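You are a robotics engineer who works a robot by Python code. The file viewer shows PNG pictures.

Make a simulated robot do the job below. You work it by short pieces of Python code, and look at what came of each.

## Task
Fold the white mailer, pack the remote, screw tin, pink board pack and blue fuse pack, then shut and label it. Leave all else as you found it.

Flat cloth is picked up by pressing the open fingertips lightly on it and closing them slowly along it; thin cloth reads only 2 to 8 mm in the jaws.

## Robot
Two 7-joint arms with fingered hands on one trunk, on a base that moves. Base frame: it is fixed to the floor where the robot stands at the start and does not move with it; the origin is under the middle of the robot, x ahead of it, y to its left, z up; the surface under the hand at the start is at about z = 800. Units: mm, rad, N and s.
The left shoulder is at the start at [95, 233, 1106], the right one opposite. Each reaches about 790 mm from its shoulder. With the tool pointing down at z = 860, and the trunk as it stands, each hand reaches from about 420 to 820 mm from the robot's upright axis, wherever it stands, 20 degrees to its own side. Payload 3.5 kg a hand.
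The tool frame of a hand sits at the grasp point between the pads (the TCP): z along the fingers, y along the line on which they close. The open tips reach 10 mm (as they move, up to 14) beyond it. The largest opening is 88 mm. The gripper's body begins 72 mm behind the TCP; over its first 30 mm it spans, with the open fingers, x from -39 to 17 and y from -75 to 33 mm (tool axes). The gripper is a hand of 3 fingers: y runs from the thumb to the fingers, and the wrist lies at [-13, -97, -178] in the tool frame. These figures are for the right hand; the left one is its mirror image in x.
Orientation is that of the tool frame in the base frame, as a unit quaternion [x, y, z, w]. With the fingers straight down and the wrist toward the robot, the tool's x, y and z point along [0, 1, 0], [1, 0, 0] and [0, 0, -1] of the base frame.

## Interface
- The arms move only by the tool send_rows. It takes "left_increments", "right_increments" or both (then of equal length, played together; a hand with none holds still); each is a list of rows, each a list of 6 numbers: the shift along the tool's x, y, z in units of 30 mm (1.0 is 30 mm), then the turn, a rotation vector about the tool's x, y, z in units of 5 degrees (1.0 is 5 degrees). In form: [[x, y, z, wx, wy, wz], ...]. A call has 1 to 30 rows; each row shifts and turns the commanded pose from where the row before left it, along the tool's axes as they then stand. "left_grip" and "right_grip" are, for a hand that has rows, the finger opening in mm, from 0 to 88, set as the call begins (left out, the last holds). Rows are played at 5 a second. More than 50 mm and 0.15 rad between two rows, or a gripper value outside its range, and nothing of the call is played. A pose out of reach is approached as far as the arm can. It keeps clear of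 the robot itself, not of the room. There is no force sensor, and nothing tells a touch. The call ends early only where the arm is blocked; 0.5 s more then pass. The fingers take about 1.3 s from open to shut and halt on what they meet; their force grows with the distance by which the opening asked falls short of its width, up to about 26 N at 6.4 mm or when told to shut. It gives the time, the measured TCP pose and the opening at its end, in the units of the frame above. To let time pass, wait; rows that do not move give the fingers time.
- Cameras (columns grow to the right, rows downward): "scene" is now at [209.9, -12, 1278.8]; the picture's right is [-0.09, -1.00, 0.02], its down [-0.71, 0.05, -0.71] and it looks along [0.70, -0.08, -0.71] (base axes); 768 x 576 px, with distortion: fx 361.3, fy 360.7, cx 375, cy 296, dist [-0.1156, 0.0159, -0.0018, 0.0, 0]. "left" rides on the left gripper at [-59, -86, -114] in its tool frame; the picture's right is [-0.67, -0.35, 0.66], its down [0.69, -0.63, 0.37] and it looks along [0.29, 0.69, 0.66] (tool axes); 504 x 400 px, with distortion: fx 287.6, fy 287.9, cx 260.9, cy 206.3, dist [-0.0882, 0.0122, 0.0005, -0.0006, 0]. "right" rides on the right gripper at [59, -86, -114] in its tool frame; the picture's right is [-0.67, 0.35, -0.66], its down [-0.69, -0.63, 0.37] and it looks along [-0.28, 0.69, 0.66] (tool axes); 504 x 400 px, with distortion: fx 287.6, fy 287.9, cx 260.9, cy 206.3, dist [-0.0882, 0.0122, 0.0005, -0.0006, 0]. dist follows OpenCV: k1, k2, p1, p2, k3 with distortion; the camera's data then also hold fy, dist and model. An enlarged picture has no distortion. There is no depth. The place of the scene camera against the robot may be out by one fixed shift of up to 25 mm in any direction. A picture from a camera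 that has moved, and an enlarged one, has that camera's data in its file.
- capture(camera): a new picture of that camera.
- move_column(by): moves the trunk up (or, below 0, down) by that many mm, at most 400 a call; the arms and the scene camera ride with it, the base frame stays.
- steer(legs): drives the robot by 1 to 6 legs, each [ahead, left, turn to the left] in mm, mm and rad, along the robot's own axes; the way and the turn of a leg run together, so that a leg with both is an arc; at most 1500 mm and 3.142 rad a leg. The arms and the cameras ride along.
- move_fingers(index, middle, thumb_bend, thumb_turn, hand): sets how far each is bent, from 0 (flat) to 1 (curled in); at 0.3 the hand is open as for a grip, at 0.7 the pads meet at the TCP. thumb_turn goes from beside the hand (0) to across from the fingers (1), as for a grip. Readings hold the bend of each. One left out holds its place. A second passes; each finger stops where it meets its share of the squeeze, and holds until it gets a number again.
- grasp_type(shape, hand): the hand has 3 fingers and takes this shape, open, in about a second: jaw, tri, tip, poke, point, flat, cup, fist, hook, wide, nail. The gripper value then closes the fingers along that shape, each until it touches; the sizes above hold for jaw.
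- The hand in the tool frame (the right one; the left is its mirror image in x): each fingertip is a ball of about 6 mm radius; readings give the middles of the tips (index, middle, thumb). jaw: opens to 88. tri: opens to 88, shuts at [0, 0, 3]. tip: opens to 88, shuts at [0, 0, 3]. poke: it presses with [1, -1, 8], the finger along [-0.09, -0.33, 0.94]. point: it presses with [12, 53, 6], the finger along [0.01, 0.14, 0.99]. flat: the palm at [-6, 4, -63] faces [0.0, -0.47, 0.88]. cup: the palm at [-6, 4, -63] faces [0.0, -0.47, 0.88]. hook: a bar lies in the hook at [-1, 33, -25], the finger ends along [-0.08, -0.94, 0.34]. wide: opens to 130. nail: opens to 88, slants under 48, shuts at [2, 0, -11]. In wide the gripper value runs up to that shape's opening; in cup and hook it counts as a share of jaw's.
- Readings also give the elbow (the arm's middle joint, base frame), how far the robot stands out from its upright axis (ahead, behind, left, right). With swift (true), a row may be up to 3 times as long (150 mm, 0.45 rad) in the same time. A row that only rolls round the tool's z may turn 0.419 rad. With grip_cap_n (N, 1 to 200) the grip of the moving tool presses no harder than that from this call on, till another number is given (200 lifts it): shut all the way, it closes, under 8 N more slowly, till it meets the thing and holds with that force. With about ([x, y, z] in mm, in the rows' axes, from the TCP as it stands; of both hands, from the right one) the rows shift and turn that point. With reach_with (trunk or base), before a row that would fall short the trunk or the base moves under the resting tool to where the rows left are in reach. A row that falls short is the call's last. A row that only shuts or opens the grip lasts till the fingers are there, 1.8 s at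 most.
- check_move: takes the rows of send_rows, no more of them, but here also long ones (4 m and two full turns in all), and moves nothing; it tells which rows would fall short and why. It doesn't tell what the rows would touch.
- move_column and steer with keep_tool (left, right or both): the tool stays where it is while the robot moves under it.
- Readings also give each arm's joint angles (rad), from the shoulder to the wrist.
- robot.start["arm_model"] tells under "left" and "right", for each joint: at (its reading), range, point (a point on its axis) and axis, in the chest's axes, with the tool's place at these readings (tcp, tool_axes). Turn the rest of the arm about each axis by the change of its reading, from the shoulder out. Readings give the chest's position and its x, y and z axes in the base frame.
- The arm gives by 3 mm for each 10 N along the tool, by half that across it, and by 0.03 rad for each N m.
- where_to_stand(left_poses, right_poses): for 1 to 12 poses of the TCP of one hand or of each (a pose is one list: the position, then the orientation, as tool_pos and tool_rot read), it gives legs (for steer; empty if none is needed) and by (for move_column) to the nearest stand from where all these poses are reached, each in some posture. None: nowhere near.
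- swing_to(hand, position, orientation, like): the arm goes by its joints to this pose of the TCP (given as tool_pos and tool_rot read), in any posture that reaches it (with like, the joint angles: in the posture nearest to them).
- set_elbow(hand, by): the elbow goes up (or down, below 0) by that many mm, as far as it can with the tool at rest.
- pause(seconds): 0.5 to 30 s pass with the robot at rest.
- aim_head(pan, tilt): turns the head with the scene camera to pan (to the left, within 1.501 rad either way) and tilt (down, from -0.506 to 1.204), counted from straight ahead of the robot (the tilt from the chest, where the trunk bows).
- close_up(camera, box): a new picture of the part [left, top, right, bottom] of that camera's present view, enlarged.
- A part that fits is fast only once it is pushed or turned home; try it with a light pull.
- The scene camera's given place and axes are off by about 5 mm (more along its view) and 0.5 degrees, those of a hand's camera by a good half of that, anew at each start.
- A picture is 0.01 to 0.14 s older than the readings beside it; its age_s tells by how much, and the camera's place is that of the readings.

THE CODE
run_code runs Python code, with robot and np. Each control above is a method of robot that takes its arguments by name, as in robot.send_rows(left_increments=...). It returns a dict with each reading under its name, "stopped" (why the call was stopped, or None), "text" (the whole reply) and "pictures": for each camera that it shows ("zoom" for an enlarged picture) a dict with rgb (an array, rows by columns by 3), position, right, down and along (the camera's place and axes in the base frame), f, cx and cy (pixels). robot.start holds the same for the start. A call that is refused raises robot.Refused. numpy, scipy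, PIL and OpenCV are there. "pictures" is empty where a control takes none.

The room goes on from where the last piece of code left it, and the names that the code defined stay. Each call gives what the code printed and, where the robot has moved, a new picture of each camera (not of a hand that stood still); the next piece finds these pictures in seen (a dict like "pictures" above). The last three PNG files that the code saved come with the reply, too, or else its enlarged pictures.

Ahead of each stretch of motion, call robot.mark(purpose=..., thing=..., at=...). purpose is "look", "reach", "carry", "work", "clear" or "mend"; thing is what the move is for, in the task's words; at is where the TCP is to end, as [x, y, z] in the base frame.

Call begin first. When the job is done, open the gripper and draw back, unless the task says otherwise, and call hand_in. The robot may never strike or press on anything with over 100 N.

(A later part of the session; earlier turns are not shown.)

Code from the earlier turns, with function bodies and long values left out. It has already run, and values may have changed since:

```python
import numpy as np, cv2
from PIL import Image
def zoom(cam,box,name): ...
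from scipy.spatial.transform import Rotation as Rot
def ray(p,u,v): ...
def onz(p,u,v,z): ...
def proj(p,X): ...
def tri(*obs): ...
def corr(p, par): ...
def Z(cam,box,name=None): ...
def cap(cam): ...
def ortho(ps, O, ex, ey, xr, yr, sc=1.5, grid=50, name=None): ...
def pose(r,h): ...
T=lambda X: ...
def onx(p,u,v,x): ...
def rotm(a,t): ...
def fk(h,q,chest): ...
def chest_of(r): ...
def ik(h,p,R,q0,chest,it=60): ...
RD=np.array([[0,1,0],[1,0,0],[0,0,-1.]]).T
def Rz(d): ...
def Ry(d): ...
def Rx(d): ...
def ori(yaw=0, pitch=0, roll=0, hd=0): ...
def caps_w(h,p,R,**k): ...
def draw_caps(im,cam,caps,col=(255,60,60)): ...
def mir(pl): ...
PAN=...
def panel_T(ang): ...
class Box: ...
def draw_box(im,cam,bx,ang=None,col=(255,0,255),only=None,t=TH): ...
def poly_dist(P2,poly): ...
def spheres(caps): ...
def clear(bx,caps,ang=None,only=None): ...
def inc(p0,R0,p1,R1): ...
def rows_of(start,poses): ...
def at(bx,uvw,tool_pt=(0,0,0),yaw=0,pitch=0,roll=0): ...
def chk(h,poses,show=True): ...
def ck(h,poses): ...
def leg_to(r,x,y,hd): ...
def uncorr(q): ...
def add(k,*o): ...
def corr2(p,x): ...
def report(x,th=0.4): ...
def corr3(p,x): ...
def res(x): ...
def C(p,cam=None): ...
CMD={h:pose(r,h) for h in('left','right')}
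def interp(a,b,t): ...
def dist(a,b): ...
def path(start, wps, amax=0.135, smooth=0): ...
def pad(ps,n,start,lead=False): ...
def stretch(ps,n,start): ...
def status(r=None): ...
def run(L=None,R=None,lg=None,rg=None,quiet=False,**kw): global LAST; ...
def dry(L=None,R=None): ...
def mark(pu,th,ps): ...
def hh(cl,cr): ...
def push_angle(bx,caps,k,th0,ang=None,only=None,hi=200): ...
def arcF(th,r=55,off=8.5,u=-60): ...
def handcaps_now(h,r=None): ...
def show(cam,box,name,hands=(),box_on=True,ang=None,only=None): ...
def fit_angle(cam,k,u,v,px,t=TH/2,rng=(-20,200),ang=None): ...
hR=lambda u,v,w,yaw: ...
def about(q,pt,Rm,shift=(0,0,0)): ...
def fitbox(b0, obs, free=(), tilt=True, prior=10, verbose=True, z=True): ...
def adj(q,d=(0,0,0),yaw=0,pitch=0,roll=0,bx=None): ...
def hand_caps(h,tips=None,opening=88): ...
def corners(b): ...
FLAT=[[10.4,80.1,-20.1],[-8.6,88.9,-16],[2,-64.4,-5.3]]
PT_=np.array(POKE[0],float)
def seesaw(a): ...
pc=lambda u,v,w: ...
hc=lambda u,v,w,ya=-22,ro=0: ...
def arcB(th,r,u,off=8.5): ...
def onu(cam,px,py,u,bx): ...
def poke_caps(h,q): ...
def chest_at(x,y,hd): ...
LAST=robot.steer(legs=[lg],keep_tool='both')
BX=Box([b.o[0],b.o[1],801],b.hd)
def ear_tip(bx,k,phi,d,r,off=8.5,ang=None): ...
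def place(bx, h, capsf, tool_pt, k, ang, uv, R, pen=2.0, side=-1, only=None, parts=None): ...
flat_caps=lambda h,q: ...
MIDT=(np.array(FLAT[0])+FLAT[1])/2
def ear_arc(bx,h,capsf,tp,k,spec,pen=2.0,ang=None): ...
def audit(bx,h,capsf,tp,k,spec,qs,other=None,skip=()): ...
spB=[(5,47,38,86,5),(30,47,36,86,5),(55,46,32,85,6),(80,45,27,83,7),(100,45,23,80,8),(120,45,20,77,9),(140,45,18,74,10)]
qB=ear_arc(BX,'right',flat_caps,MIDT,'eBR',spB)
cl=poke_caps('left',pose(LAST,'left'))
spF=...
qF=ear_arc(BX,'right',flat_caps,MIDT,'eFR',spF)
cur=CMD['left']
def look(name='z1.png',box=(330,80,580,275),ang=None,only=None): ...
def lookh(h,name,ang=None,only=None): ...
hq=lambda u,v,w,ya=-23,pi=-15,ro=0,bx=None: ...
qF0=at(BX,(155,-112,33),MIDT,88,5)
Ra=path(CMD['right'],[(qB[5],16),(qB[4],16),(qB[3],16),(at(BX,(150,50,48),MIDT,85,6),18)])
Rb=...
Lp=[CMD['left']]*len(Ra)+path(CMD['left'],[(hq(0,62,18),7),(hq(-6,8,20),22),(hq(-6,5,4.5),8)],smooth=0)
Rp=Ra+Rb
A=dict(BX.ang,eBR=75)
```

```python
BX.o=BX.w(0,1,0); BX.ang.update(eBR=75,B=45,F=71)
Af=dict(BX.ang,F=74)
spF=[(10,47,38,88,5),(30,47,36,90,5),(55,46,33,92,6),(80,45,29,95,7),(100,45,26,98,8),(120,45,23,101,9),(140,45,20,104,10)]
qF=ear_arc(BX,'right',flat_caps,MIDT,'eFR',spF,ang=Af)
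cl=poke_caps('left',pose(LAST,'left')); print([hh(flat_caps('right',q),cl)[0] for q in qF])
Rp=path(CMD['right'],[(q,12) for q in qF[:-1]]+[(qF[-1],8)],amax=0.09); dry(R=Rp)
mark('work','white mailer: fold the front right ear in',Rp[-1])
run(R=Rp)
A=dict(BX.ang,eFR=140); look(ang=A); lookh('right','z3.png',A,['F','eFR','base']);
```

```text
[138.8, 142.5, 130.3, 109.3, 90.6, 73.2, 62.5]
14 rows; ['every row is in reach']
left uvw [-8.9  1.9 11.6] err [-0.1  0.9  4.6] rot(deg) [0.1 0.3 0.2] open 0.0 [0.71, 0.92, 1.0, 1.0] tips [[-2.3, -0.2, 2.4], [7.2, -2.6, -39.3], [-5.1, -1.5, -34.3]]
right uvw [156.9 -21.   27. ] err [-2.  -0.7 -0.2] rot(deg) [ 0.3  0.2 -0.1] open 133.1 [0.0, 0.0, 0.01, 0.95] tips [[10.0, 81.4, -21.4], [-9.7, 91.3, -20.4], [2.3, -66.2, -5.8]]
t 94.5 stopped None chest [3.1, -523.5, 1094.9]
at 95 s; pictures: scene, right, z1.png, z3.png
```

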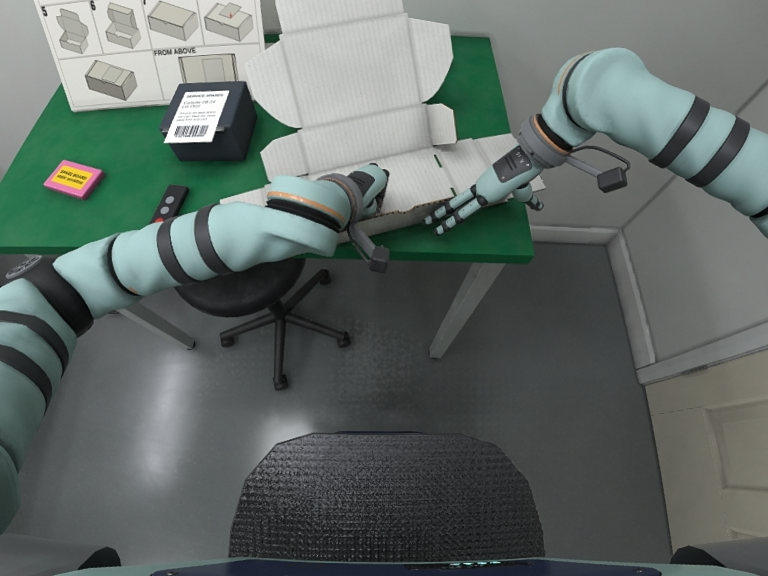

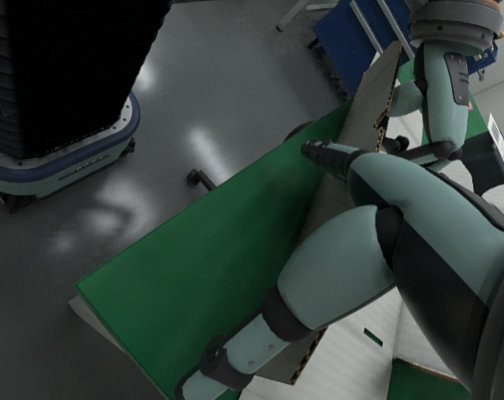

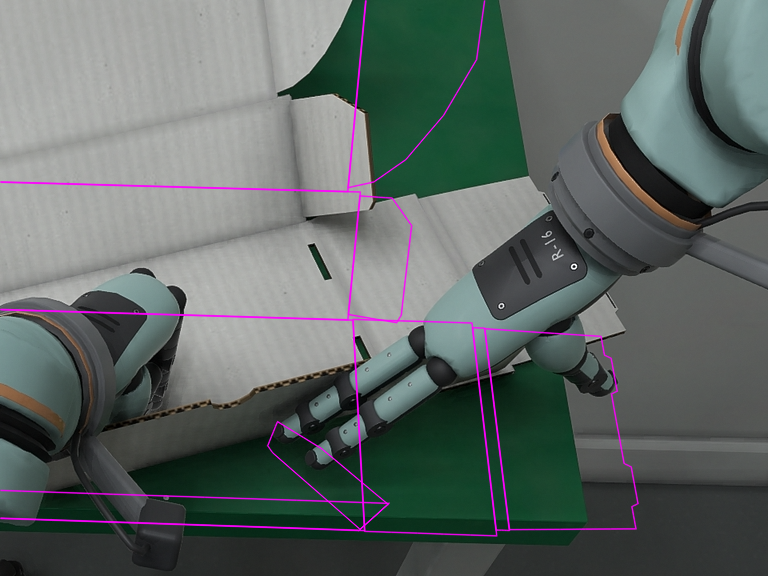

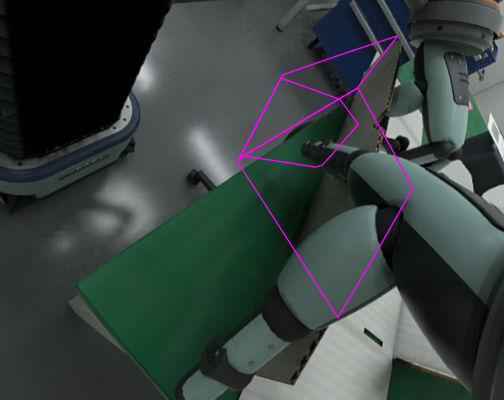

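```python
import inspect
status()
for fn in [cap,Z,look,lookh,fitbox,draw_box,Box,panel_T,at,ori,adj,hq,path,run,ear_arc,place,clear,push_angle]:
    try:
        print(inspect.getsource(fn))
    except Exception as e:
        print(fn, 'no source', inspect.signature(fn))
```

```text
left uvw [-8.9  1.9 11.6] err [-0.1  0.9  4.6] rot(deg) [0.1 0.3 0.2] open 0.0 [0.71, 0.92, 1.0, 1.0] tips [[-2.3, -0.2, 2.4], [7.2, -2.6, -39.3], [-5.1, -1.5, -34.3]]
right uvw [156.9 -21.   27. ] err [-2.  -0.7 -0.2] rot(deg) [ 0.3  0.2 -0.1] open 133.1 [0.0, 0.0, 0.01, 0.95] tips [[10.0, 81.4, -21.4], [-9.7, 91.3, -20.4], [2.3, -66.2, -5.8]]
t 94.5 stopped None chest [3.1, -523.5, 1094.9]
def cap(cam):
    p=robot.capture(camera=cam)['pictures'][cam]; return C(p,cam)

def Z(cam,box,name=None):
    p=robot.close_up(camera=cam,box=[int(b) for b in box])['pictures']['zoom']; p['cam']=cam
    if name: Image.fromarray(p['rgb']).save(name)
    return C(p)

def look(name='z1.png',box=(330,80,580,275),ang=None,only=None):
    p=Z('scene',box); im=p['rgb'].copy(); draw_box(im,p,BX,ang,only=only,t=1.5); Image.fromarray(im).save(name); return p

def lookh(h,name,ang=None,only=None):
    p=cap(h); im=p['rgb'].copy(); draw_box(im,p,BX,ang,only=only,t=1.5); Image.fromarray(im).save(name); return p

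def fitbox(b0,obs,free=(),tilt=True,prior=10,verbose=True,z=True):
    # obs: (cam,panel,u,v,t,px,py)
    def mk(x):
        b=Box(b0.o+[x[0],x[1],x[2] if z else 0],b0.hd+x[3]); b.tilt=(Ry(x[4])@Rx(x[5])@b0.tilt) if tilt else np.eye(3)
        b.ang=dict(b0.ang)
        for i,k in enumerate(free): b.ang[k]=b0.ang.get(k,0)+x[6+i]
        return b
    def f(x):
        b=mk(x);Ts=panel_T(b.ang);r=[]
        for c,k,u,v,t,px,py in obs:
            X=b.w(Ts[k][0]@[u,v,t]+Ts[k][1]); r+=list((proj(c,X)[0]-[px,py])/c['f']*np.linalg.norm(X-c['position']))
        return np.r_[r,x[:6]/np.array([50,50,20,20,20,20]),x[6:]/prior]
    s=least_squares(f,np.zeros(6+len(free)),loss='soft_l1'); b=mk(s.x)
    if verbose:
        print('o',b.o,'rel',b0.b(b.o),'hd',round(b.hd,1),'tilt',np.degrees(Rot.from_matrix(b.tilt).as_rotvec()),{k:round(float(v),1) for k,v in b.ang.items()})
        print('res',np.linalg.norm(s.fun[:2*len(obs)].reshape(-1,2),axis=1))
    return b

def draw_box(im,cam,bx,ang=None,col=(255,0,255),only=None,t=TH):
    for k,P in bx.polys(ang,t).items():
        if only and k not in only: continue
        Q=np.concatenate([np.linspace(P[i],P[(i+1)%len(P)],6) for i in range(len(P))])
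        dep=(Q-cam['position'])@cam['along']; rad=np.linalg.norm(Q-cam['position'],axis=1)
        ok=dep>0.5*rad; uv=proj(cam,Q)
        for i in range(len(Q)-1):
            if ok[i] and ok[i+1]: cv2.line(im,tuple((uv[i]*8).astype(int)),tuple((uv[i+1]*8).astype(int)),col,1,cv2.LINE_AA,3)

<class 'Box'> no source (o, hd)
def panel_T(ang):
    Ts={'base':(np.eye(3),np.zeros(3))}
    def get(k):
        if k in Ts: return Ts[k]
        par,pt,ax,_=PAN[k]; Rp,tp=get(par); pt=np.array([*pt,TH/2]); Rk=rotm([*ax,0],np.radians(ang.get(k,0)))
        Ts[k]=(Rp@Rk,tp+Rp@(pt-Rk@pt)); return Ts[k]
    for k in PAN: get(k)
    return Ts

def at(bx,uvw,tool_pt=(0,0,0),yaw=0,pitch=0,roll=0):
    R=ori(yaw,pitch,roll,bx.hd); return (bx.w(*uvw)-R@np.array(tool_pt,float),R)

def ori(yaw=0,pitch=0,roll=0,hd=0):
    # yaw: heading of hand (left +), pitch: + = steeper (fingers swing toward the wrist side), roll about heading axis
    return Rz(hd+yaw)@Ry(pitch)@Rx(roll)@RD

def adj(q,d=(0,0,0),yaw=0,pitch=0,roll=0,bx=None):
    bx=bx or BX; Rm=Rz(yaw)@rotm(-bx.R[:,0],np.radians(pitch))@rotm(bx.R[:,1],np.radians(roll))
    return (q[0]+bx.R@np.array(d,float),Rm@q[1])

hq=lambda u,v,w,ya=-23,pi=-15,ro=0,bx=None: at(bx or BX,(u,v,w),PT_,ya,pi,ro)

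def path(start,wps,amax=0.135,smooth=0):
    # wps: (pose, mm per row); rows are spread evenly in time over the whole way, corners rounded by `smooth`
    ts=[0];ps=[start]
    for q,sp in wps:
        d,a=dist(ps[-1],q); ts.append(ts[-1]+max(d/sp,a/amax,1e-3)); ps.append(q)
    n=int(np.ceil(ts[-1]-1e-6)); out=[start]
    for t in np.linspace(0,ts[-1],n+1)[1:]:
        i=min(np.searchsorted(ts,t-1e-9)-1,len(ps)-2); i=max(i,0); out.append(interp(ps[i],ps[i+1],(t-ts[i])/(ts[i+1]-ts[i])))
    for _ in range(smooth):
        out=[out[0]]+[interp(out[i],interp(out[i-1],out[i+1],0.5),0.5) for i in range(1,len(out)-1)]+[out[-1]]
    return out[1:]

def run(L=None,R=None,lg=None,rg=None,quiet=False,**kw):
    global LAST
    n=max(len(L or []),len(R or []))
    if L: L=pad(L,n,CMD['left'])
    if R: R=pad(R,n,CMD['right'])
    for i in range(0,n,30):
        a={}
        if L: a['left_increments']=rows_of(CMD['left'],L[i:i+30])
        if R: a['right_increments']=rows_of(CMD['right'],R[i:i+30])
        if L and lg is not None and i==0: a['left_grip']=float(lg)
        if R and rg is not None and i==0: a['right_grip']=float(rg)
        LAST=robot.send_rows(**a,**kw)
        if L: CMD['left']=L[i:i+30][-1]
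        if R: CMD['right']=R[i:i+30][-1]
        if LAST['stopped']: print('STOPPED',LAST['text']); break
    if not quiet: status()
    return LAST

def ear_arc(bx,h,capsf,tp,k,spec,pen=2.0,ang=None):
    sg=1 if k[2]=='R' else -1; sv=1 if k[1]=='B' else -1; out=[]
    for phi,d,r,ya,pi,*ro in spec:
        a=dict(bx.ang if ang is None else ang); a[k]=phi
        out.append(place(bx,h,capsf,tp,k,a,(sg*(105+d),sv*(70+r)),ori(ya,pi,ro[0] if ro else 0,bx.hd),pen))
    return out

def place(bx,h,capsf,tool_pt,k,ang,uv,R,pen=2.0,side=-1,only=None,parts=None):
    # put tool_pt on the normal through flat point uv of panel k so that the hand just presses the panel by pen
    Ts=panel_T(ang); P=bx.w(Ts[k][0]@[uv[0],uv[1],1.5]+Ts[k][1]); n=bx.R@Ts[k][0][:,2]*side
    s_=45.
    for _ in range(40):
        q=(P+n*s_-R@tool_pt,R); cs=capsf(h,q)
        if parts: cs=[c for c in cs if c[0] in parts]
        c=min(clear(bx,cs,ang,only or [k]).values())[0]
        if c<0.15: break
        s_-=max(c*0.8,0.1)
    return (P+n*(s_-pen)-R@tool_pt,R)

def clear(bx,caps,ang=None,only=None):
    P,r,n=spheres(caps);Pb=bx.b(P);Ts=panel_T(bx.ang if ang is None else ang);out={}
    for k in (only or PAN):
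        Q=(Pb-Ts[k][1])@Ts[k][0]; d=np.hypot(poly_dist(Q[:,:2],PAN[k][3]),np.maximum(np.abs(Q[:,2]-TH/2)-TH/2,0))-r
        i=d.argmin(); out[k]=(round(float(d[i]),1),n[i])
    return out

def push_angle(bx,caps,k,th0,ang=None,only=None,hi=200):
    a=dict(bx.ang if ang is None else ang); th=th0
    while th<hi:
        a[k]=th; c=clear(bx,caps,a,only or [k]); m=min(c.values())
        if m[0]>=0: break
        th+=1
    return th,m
at 95 s; pictures: none, as the robot has not moved
```

```python
cs=cap('scene'); Image.fromarray(cs['rgb']).save('a.png')
zs=Z('scene',(200,90,600,390),'b.png')
cl=cap('left'); cr=cap('right')
Image.fromarray(np.hstack([cl['rgb'],cr['rgb']])).save('c.png')
print(zs['rgb'].shape, BX.o,BX.hd,BX.ang)
for k,v in PAN.items(): print(k,v)
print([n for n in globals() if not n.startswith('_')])
```

```text
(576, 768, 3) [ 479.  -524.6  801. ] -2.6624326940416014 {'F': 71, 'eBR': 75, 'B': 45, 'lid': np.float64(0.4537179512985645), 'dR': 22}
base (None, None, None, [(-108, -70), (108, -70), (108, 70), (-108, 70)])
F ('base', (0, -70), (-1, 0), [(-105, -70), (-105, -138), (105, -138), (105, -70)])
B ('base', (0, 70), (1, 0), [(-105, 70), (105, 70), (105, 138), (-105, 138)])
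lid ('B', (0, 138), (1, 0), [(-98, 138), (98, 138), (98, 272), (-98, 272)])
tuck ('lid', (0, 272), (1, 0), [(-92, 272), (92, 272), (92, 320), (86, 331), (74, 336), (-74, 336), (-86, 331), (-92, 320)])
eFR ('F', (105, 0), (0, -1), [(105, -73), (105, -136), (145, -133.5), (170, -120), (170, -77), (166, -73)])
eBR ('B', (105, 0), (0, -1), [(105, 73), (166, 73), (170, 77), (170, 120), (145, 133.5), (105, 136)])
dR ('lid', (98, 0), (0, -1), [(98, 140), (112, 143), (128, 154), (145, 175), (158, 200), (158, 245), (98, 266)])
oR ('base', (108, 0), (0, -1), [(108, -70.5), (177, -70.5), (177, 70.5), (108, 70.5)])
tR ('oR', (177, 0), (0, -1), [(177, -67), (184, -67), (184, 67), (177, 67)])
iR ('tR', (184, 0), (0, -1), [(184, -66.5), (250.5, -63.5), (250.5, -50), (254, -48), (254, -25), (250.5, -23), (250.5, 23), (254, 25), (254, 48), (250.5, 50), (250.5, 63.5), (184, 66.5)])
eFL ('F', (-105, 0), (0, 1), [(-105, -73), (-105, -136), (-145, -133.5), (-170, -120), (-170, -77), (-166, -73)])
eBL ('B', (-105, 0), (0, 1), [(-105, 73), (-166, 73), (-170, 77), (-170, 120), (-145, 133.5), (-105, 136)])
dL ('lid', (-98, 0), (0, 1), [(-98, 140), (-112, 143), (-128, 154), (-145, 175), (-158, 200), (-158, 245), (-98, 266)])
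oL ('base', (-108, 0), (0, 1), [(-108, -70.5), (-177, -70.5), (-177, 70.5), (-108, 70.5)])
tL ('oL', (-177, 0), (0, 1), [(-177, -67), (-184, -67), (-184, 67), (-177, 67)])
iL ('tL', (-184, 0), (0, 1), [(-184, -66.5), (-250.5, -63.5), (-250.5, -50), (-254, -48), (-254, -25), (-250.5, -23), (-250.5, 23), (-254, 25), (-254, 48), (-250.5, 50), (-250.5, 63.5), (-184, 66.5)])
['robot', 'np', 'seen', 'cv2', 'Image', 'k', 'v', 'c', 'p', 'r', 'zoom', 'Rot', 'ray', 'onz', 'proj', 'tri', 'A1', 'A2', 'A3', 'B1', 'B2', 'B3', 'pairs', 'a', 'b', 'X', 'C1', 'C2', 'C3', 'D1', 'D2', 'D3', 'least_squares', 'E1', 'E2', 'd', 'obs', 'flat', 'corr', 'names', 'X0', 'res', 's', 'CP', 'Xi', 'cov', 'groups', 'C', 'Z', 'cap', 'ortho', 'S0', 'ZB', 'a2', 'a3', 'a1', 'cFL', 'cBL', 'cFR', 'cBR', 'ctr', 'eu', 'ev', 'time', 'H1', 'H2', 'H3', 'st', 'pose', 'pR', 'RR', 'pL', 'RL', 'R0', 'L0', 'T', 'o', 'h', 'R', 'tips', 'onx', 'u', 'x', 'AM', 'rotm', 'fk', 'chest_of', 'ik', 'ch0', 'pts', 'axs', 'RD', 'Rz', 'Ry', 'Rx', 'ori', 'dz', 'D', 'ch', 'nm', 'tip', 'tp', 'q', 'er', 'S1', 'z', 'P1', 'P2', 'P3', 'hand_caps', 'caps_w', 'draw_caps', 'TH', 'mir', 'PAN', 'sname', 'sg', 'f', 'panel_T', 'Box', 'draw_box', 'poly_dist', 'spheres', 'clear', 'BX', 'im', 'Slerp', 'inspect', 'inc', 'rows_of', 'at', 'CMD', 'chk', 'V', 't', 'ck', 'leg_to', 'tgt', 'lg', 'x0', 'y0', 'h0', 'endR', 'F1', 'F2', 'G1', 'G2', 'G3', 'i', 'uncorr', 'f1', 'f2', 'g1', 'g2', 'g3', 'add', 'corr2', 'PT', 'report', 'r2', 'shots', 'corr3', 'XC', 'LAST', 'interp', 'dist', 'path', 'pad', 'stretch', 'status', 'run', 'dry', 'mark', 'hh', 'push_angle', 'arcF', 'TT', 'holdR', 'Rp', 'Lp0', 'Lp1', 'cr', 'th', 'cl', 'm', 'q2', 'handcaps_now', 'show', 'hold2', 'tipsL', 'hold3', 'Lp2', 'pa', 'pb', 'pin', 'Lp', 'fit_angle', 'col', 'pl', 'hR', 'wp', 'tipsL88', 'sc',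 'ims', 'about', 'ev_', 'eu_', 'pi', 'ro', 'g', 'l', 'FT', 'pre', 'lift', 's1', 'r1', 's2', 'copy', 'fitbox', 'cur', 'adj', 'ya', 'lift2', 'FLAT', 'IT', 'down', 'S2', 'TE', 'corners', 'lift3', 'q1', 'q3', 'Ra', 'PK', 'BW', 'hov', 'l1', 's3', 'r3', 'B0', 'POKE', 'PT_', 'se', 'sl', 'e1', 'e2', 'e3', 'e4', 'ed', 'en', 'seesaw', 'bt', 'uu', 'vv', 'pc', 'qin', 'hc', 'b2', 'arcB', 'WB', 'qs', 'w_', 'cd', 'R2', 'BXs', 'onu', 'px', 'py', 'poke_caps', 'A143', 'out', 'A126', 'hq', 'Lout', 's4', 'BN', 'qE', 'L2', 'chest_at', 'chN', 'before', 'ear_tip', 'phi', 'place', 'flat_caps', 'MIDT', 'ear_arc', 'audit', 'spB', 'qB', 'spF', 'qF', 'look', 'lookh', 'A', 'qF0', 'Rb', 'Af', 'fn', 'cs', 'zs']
at 95 s; pictures: a.png, b.png, c.png
```

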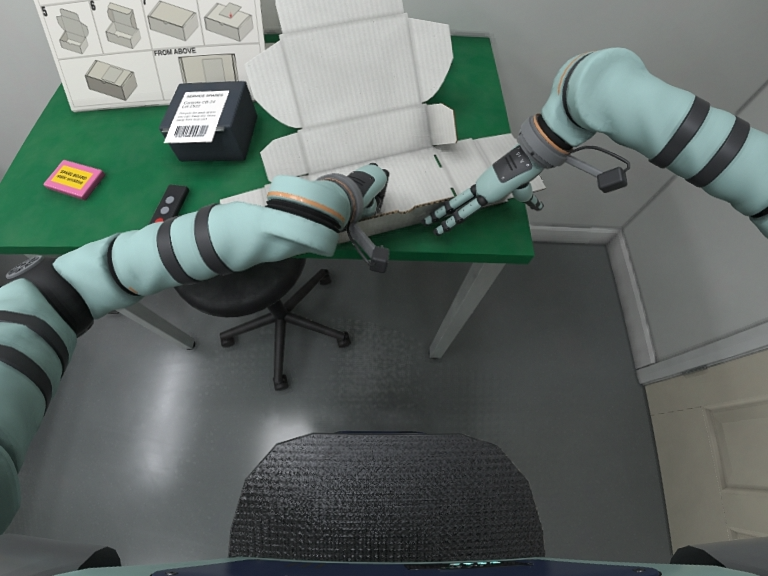

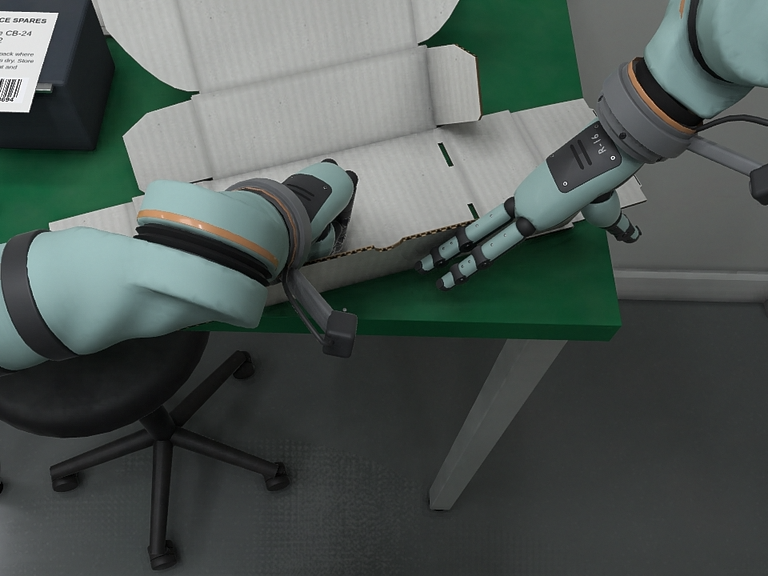

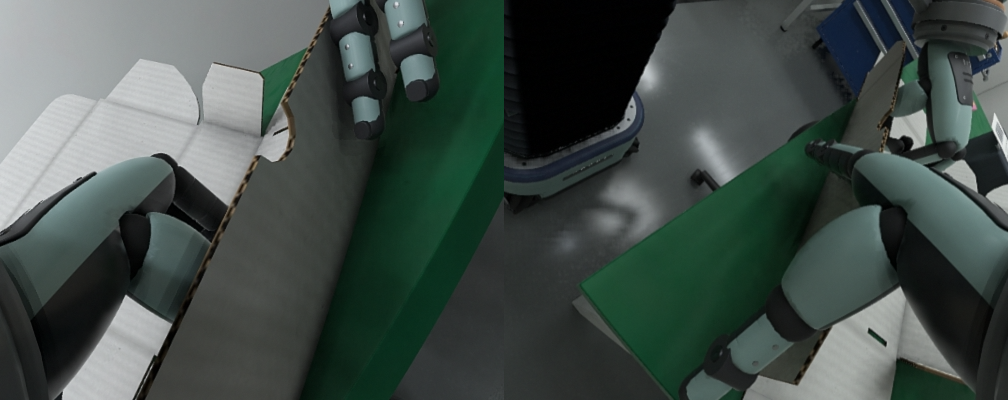

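```python
za=Z('scene',(390,90,560,220),'a.png')
zb=Z('scene',(210,80,410,230),'b.png')
zc=Z('scene',(230,0,470,180),'c.png')
```

```text
at 95 s; pictures: a.png, b.png, c.png
```

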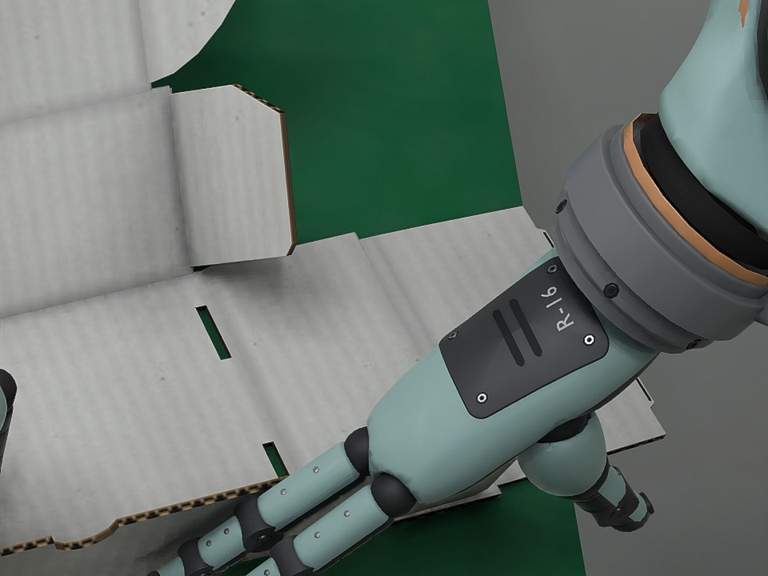

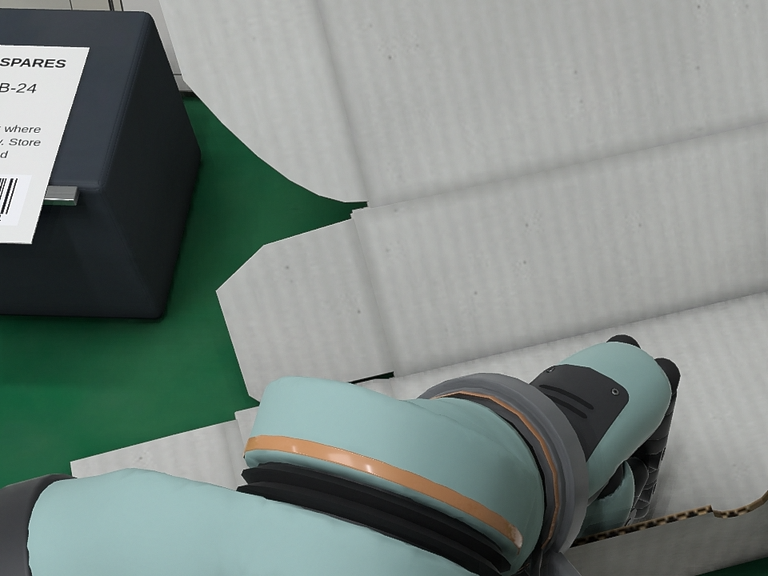

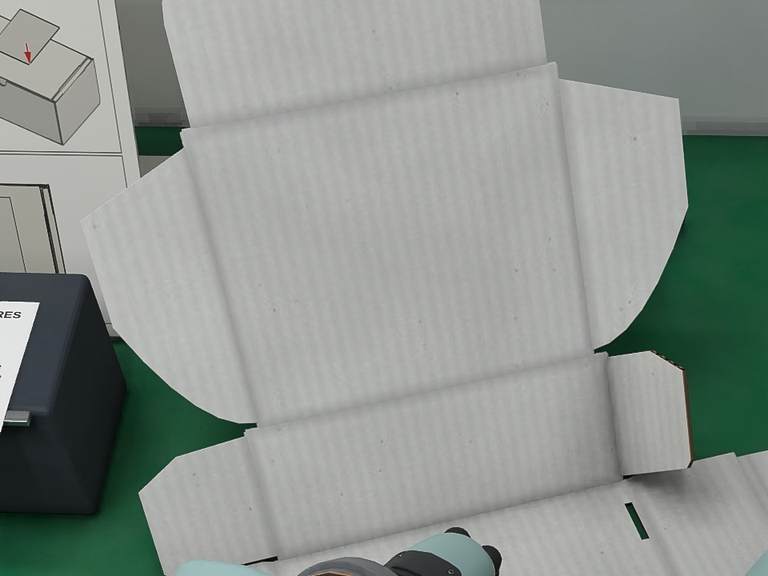

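```python
b0=Box(BX.o.copy(),15); b0.ang=dict(BX.ang)
obs=[(za,'base',102,51,3,200,306),(za,'base',102,22.3,3,225,358),(za,'base',102,-22.3,3,268,443),
(za,'iR',251.6,63.3,3,521,206),(za,'iR',251.6,-63.3,3,665,434),(za,'oR',178.8,70.3,3,356,233),
(za,'eBR',170.3,120.5,3,281,114),(za,'B',105,138,3,171,87),
(zb,'iL',-251.6,63.3,3,71,461),(zb,'oL',-178.8,70.3,3,235,412),(zb,'eBL',-170.3,120.5,3,216,291),(zb,'B',-105,138,3,351,210),
(zc,'lid',98,272,3,556,63),(zc,'lid',-98,272,3,181,129)]
BN=fitbox(b0,obs,free=('B','lid','eBR','eBL'),prior=30,tilt=False,z=False)
BN2=fitbox(b0,obs,free=('B','lid','eBR','eBL'),prior=30)
BXold=BX; BX=BN
look('a.png',(200,20,600,320)); lookh('left','b.png'); lookh('right','c.png')
```

```text
o [ 523.3 -531.4  801. ] rel [18.1 41.   0. ] hd 16.4 tilt [0. 0. 0.] {'F': 71.0, 'eBR': 72.1, 'B': 47.8, 'lid': 2.5, 'dR': 22.0, 'eBL': 3.0}
res [0.5 0.4 1.1 0.6 1.5 1.  0.5 1.8 1.1 0.6 0.6 2.5 4.  2.1]
o [ 520.9 -531.8  803.5] rel [17.8 38.6  2.5] hd 16.7 tilt [ 0.3  0.3 -0. ] {'F': 71.0, 'eBR': 73.4, 'B': 47.7, 'lid': 0.1, 'dR': 22.0, 'eBL': -4.2}
res [0.5 0.5 0.1 0.4 0.3 1.1 0.2 0.7 1.  1.2 1.  1.5 2.5 1.2]
at 95 s; pictures: a.png, b.png, c.png
```

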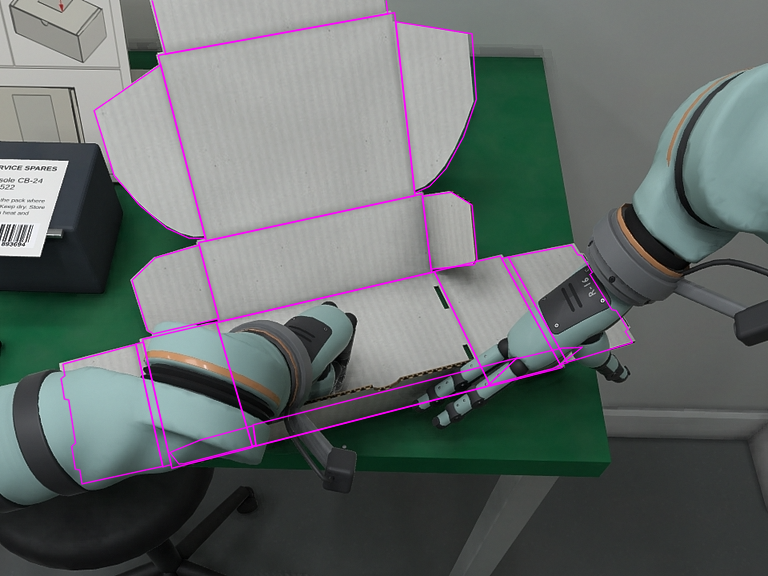

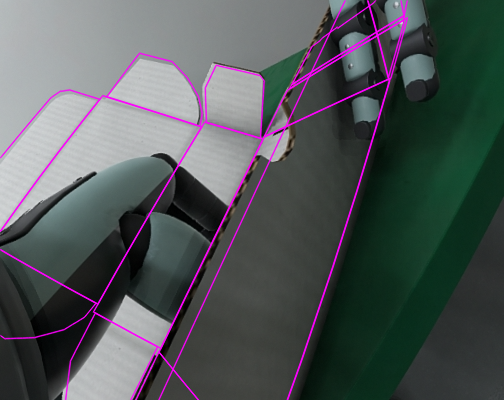

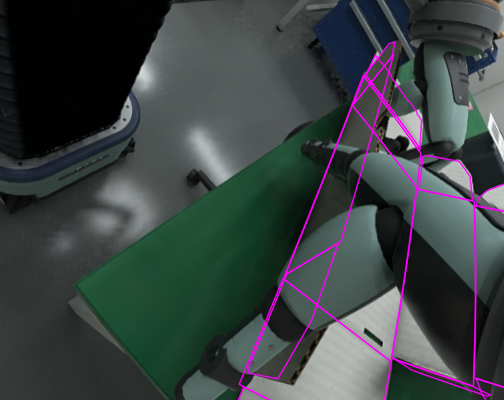

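```python
for h in ('left','right'):
    print(h, clear(BX,handcaps_now(h),only=['base','F','eFR','oR','B']))
    q=pose(LAST,h); 
status()
zr=Z('right',(130,150,450,400),'a.png')
zl=Z('left',(140,0,460,254),'b.png')
zs=Z('scene',(340,160,540,260),'c.png')
```

```text
left {'base': (-0.3, 'idxtip'), 'F': (4.8, 'thenar'), 'eFR': (123.7, 'idx'), 'oR': (122.5, 'idx'), 'B': (93.2, 'mid')}
right {'base': (30.5, 'midtip'), 'F': (-7.3, 'mid'), 'eFR': (18.3, 'palm'), 'oR': (58.4, 'thumbtip'), 'B': (158.6, 'midtip')}
left uvw [-26.9 -35.8  11.6] err [0.2 0.9 4.6] rot(deg) [0.2 0.2 0.2] open 0.0 [0.71, 0.92, 1.0, 1.0] tips [[-2.3, -0.2, 2.4], [7.2, -2.6, -39.3], [-5.1, -1.5, -34.3]]
right uvw [ 122.4 -111.7   27. ] err [-2.1  0.  -0.2] rot(deg) [ 0.3  0.1 -0.1] open 133.1 [0.0, 0.0, 0.01, 0.95] tips [[10.0, 81.4, -21.4], [-9.7, 91.3, -20.4], [2.3, -66.2, -5.8]]
t 94.5 stopped None chest [3.1, -523.5, 1094.9]
at 95 s; pictures: a.png, b.png, c.png
```

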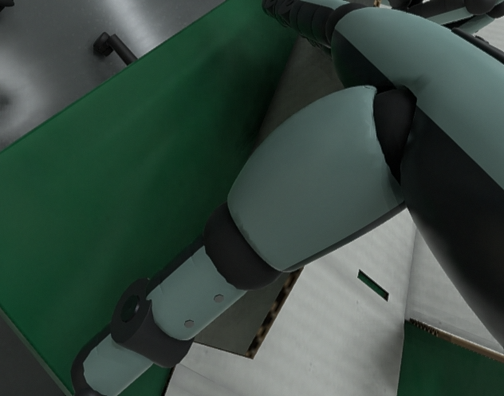

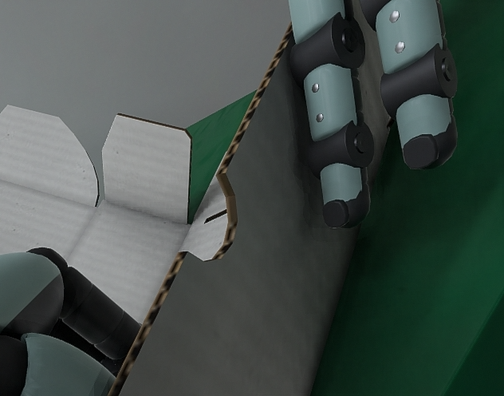

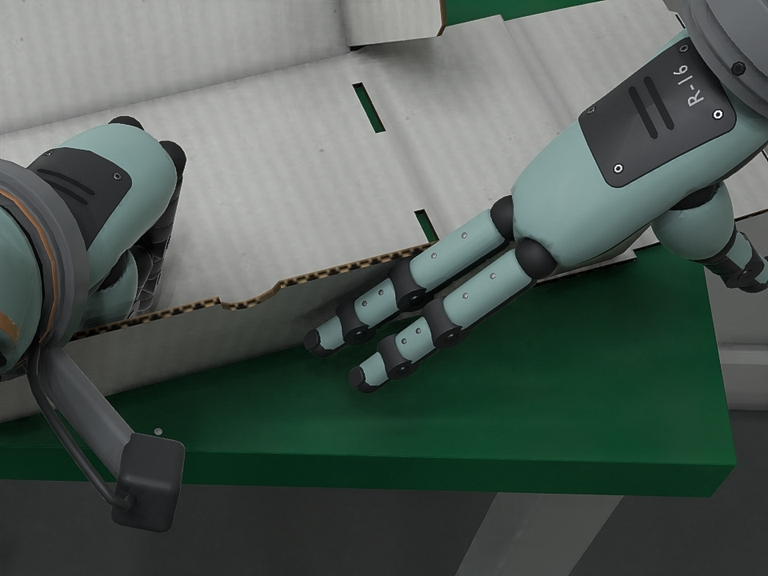

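```python
print(spF, spB)
BX.ang.update(F=73,eFR=0,eBL=0,lid=1,B=48,eBR=73)
def rel_ori(q,bx=None):
    bx=bx or BX; M=Rz(-bx.hd)@q[1]@RD.T; return Rot.from_matrix(M).as_euler('ZYX',degrees=True)
print(rel_ori(CMD['left']),rel_ori(CMD['right']))
spF2=[(0,52,32,85,10),(15,52,32,85,10),(30,52,32,86,10),(45,52,32,88,10),(60,52,32,90,10),(75,52,32,92,10),(90,52,32,94,10),(105,52,32,96,10),(120,52,32,98,10),(132,50,32,100,10),(141,48,32,102,10)]
qF2=ear_arc(BX,'right',flat_caps,np.array(MIDT),'eFR',spF2,pen=2.0)
for uv,ya in [((90,12),-70),((85,15),-70),((85,15),-55),((85,15),-85)]:
    qL=hq(uv[0],uv[1],9.5,ya,-17); cL=poke_caps('left',qL)
    print(uv,ya,sorted(clear(BX,cL).items(),key=lambda x:x[1])[1:4])
    print('  ear sweep',[clear(BX,cL,{**BX.ang,'eFR':p,'F':82},['eFR'])['eFR'] for p in (75,90,105,120,141)],'hands',min(hh(cL,flat_caps('right',q)) for q in qF2))
    print('  ',ck('left',[qL]))
audit(BX,'right',flat_caps,np.array(MIDT),'eFR',spF2,qF2)
print(ck('right',qF2))
```

```text
[(10, 47, 38, 88, 5), (30, 47, 36, 90, 5), (55, 46, 33, 92, 6), (80, 45, 29, 95, 7), (100, 45, 26, 98, 8), (120, 45, 23, 101, 9), (140, 45, 20, 104, 10)] [(5, 47, 38, 86, 5), (30, 47, 36, 86, 5), (55, 46, 32, 85, 6), (80, 45, 27, 83, 7), (100, 45, 23, 80, 8), (120, 45, 20, 77, 9), (140, 45, 18, 74, 10)]
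[-42.1 -15.   -0. ] [84.9 10.   0. ]
(90, 12) -70 [('F', (7.6, 'cam')), ('oR', (12.6, 'idxtip')), ('eBR', (16.0, 'midpip'))]
  ear sweep [(25.8, 'idx'), (15.3, 'idx'), (5.6, 'thumbtip'), (6.5, 'thumb'), (16.1, 'thenar')] hands (8.0, 'thumb', 'midtip')
   every row is in reach
(85, 15) -70 [('F', (6.9, 'cam')), ('oR', (17.4, 'idxtip')), ('eBR', (20.0, 'midpip'))]
  ear sweep [(31.3, 'idx'), (20.4, 'idx'), (10.6, 'thumbtip'), (10.6, 'thumb'), (19.5, 'thumb')] hands (12.0, 'thumb', 'midtip')
   every row is in reach
(85, 15) -55 [('F', (15.9, 'cam')), ('oR', (17.4, 'idxtip')), ('eBR', (21.2, 'idx'))]
  ear sweep [(33.7, 'idx'), (18.2, 'thumbtip'), (6.9, 'thumb'), (4.8, 'thumb'), (8.8, 'thenar')] hands (7.2, 'thumb', 'midtip')
   every row is in reach
(85, 15) -85 [('F', (16.3, 'cam')), ('oR', (17.4, 'idxtip')), ('eBR', (17.4, 'midpip'))]
  ear sweep [(29.2, 'idx'), (18.6, 'idx'), (14.4, 'thumbtip'), (15.0, 'thumb'), (28.5, 'thumb')] hands (16.0, 'thumbtip', 'midtip')
   every row is in reach
0 [157.  -99.2  26. ] (-1.8, 'mid') [('oR', (21.2, 'midtip')), ('tR', (31.5, 'midtip'))] 
15 [159.5 -81.6  31.4] (-2.0, 'mid') [('oR', (19.2, 'midtip')), ('tR', (26.8, 'midtip'))] 
30 [157.6 -67.   35.9] (-1.9, 'midtip') [('oR', (23.6, 'midtip')), ('tR', (31.2, 'midtip'))] 
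45 [152.1 -54.1  39.8] (-1.9, 'midtip') [('oR', (27.6, 'midtip')), ('tR', (37.9, 'midtip'))] 
60 [142.8 -42.8  43.3] (-1.9, 'midtip') [('oR', (31.0, 'midtip')), ('base', (42.0, 'midtip'))] 
75 [130.3 -34.4  45.9] (-2.0, 'midtip') [('oR', (33.6, 'midtip')), ('base', (37.4, 'midtip'))] 
90 [115.7 -29.6  47.3] (-2.0, 'midtip') [('oR', (35.0, 'midtip')), ('base', (35.1, 'midtip'))] 
105 [100.1 -29.1  47.5] (-1.9, 'midtip') [('base', (35.2, 'midtip')), ('F', (36.7, 'idxtip'))] 
120 [ 84.9 -33.1  46.3] (-2.0, 'midtip') [('F', (32.8, 'idxtip')), ('base', (34.0, 'midtip'))] 
132 [ 76.7 -39.4  44.3] (-1.9, 'idxtip') [('F', (26.3, 'idxtip')), ('base', (32.0, 'midtip'))] 
141 [ 72.8 -44.5  42.8] (-1.9, 'idxtip') [('F', (21.2, 'idxtip')), ('base', (30.5, 'midtip'))] 
every row is in reach
at 95 s; pictures: scene
```

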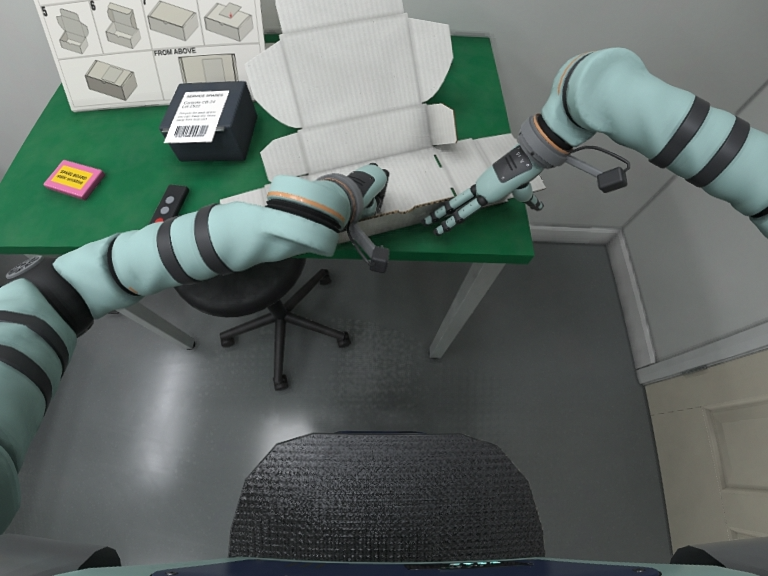

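```python
for ro in (-5,0,5):
    qL=hq(88,14,9.5,-80,-16,ro); cL=poke_caps('left',qL)
    print(ro,sorted(clear(BX,cL,{**BX.ang,'F':85}).items(),key=lambda x:x[1])[1:4],qL[1]@[0.09,-0.33,0.94]@BX.R,min(hh(cL,flat_caps('right',q)) for q in qF2))
Ra=adj(CMD['right'],(25,-14,0)); Rb=adj(qF2[0],(0,-9,0))
Rp=path(CMD['right'],[(Ra,12),(Rb,22)],smooth=1)
for q in Rp: print(BX.b(q[0]+q[1]@MIDT),sorted(clear(BX,flat_caps('right',q)).items(),key=lambda x:x[1])[:2])
```

```text
-5 [('F', (13.0, 'cam')), ('eBR', (14.4, 'midpip')), ('oR', (14.5, 'idxtip'))] [-0.1 -0.  -1. ] (16.1, 'thumb', 'midtip')
0 [('F', (6.3, 'cam')), ('oR', (14.5, 'idxtip')), ('eBR', (15.0, 'midpip'))] [-0.1  0.1 -1. ] (13.0, 'thumb', 'midtip')
5 [('F', (1.7, 'cam')), ('oR', (14.5, 'idxtip')), ('eBR', (15.7, 'midpip'))] [-0.1  0.2 -1. ] (10.1, 'thumb', 'midtip')
[  48.4 -110.6   30.3] [('F', (0.9, 'mid')), ('eFR', (12.6, 'mid'))]
[  59.7 -115.2   30.2] [('F', (5.5, 'mid')), ('eFR', (9.2, 'mid'))]
[  75.1 -116.8   29.7] [('F', (7.4, 'mid')), ('eFR', (7.7, 'mid'))]
[  94.5 -115.4   28.9] [('eFR', (6.7, 'mid')), ('F', (12.8, 'mid'))]
[ 115.4 -113.    27.9] [('eFR', (4.7, 'mid')), ('F', (17.9, 'midtip'))]
[ 136.2 -110.6   27. ] [('eFR', (4.7, 'mid')), ('F', (28.7, 'midtip'))]
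[ 157.  -108.2   26. ] [('eFR', (6.3, 'mid')), ('oR', (28.0, 'midtip'))]
at 95 s; pictures: none, as the robot has not moved
```

```python
Lup=adj(CMD['left'],(4,4,14))
Lhov=hq(86,13,19,-80,-16,-5); Ldn=hq(88,14,3.5,-80,-16,-5)
Lp=[CMD['left']]+path(CMD['left'],[(Lup,10),(Lhov,24),(Ldn,7)],smooth=1)
for q in Lp: print(BX.b(q[0]+q[1]@PT_),sorted(clear(BX,poke_caps('left',q),{**BX.ang,'F':80}).items(),key=lambda x:x[1])[:3])
dry(Lp,Rp)
mark('mend','white mailer',Ldn)
run(L=Lp,R=Rp)
look('a.png',(300,80,560,275)); lookh('left','b.png'); lookh('right','c.png')
```

```text
[-23.4 -34.8   4.5] [('F', (-5.9, 'thenar')), ('base', (-5.0, 'idxtip')), ('eFL', (13.9, 'wrist'))]
[-18.7 -31.5  12.6] [('F', (-0.7, 'thenar')), ('base', (3.1, 'idxtip')), ('eFL', (22.1, 'wrist'))]
[ -7.5 -26.1  17.3] [('F', (7.7, 'thenar')), ('base', (7.8, 'idxtip')), ('eFL', (29.7, 'wrist'))]
[ 10.5 -18.4  18.6] [('base', (9.1, 'idxtip')), ('F', (19.9, 'thenar')), ('eFL', (35.7, 'wrist'))]
[ 30.9 -10.   18.7] [('base', (9.2, 'idxtip')), ('F', (33.7, 'thenar')), ('eFL', (44.9, 'wrist'))]
[51.2 -1.5 18.8] [('base', (9.3, 'idxtip')), ('F', (28.3, 'cam')), ('oR', (52.5, 'idxtip'))]
[70.   6.3 18.4] [('base', (8.9, 'idxtip')), ('F', (21.6, 'cam')), ('oR', (34.5, 'idxtip'))]
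[82.7 11.7 15.9] [('base', (6.4, 'idxtip')), ('F', (19.9, 'cam')), ('eBR', (21.3, 'midpip'))]
[87.1 13.6 10.3] [('base', (0.8, 'idxtip')), ('eBR', (15.4, 'midpip')), ('oR', (15.6, 'idxtip'))]
[88.  14.   3.5] [('base', (-6.0, 'idxtip')), ('F', (10.5, 'cam')), ('oR', (12.7, 'idx'))]
10 rows; ['every row is in reach']
left uvw [82.1 14.9 10.4] err [-1.8 -0.1  4.6] rot(deg) [ 0.1 -0.1  0.2] open 0.0 [0.71, 0.92, 1.0, 1.0] tips [[-2.3, -0.2, 2.4], [7.2, -2.6, -39.3], [-5.1, -2.9, -35.1]]
right uvw [ 243.5 -114.2   23.9] err [0.4 0.7 1. ] rot(deg) [ 0.2  0.3 -0.3] open 133.1 [0.0, 0.01, 0.01, 0.95] tips [[10.0, 81.4, -21.4], [-9.3, 88.8, -15.5], [2.3, -66.2, -5.8]]
t 97.6 stopped None chest [4.2, -523.8, 1093.2]
at 98 s; pictures: scene, right, left, a.png, b.png, c.png
```

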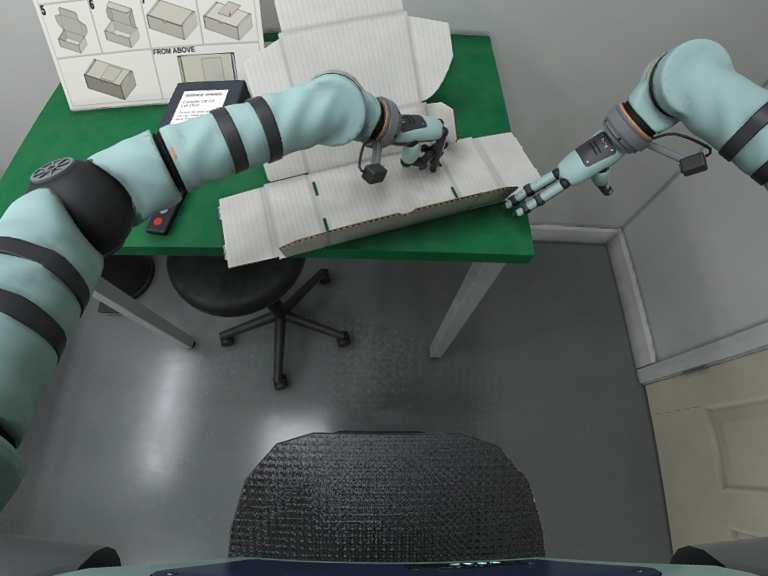

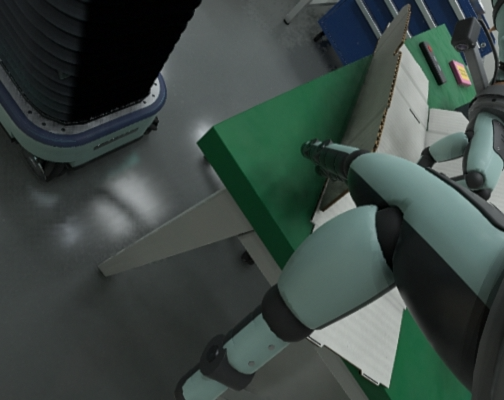

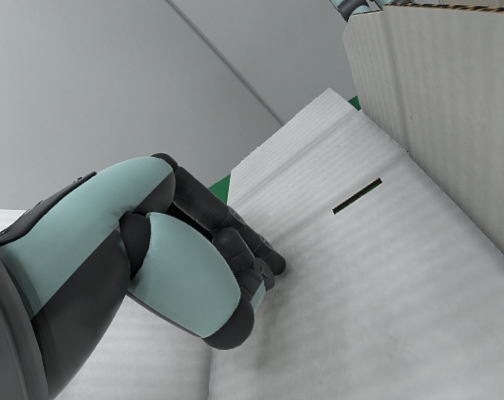

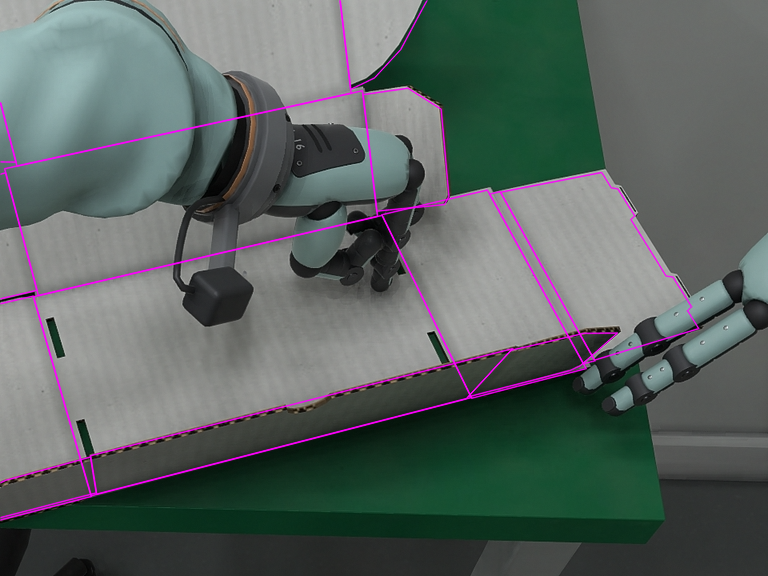

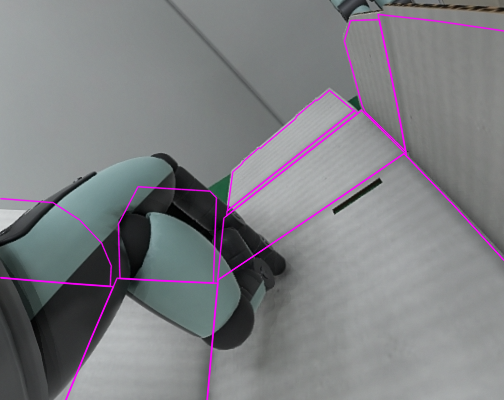

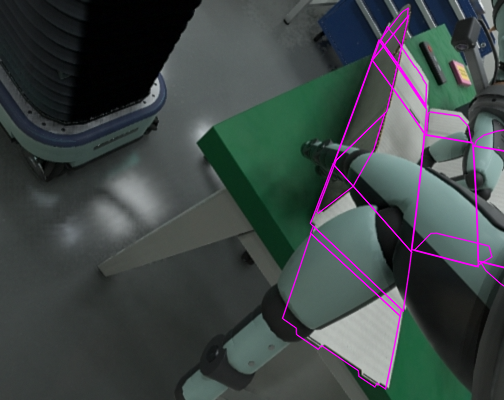

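```python
Ldn2=adj(Ldn,(0,0,-2))
Rp=path(CMD['right'],[(q,10) for q in qF2[:5]],smooth=0)
mark('work','white mailer',qF2[4])
run(L=[Ldn2],R=Rp)
look('a.png',(300,80,560,275),{**BX.ang,'eFR':60}); lookh('left','b.png',{**BX.ang,'eFR':60})
```

```text
left uvw [81.8 14.4 10.6] err [-2.1 -0.6  6.8] rot(deg) [ 0.1 -0.2  0.1] open 0.0 [0.7, 0.92, 1.0, 1.0] tips [[-2.5, 2.1, 3.3], [7.2, -2.6, -39.3], [-5.1, -2.9, -35.1]]
right uvw [228.8 -41.8  39.6] err [-0.4  0.1 -0.6] rot(deg) [-0.1  0.1 -0.2] open 133.1 [0.0, 0.0, 0.01, 0.95] tips [[10.0, 81.4, -21.4], [-4.8, 96.5, -26.0], [2.3, -66.2, -5.8]]
t 99.6 stopped None chest [4.4, -523.3, 1093.2]
at 100 s; pictures: scene, right, a.png, b.png
```

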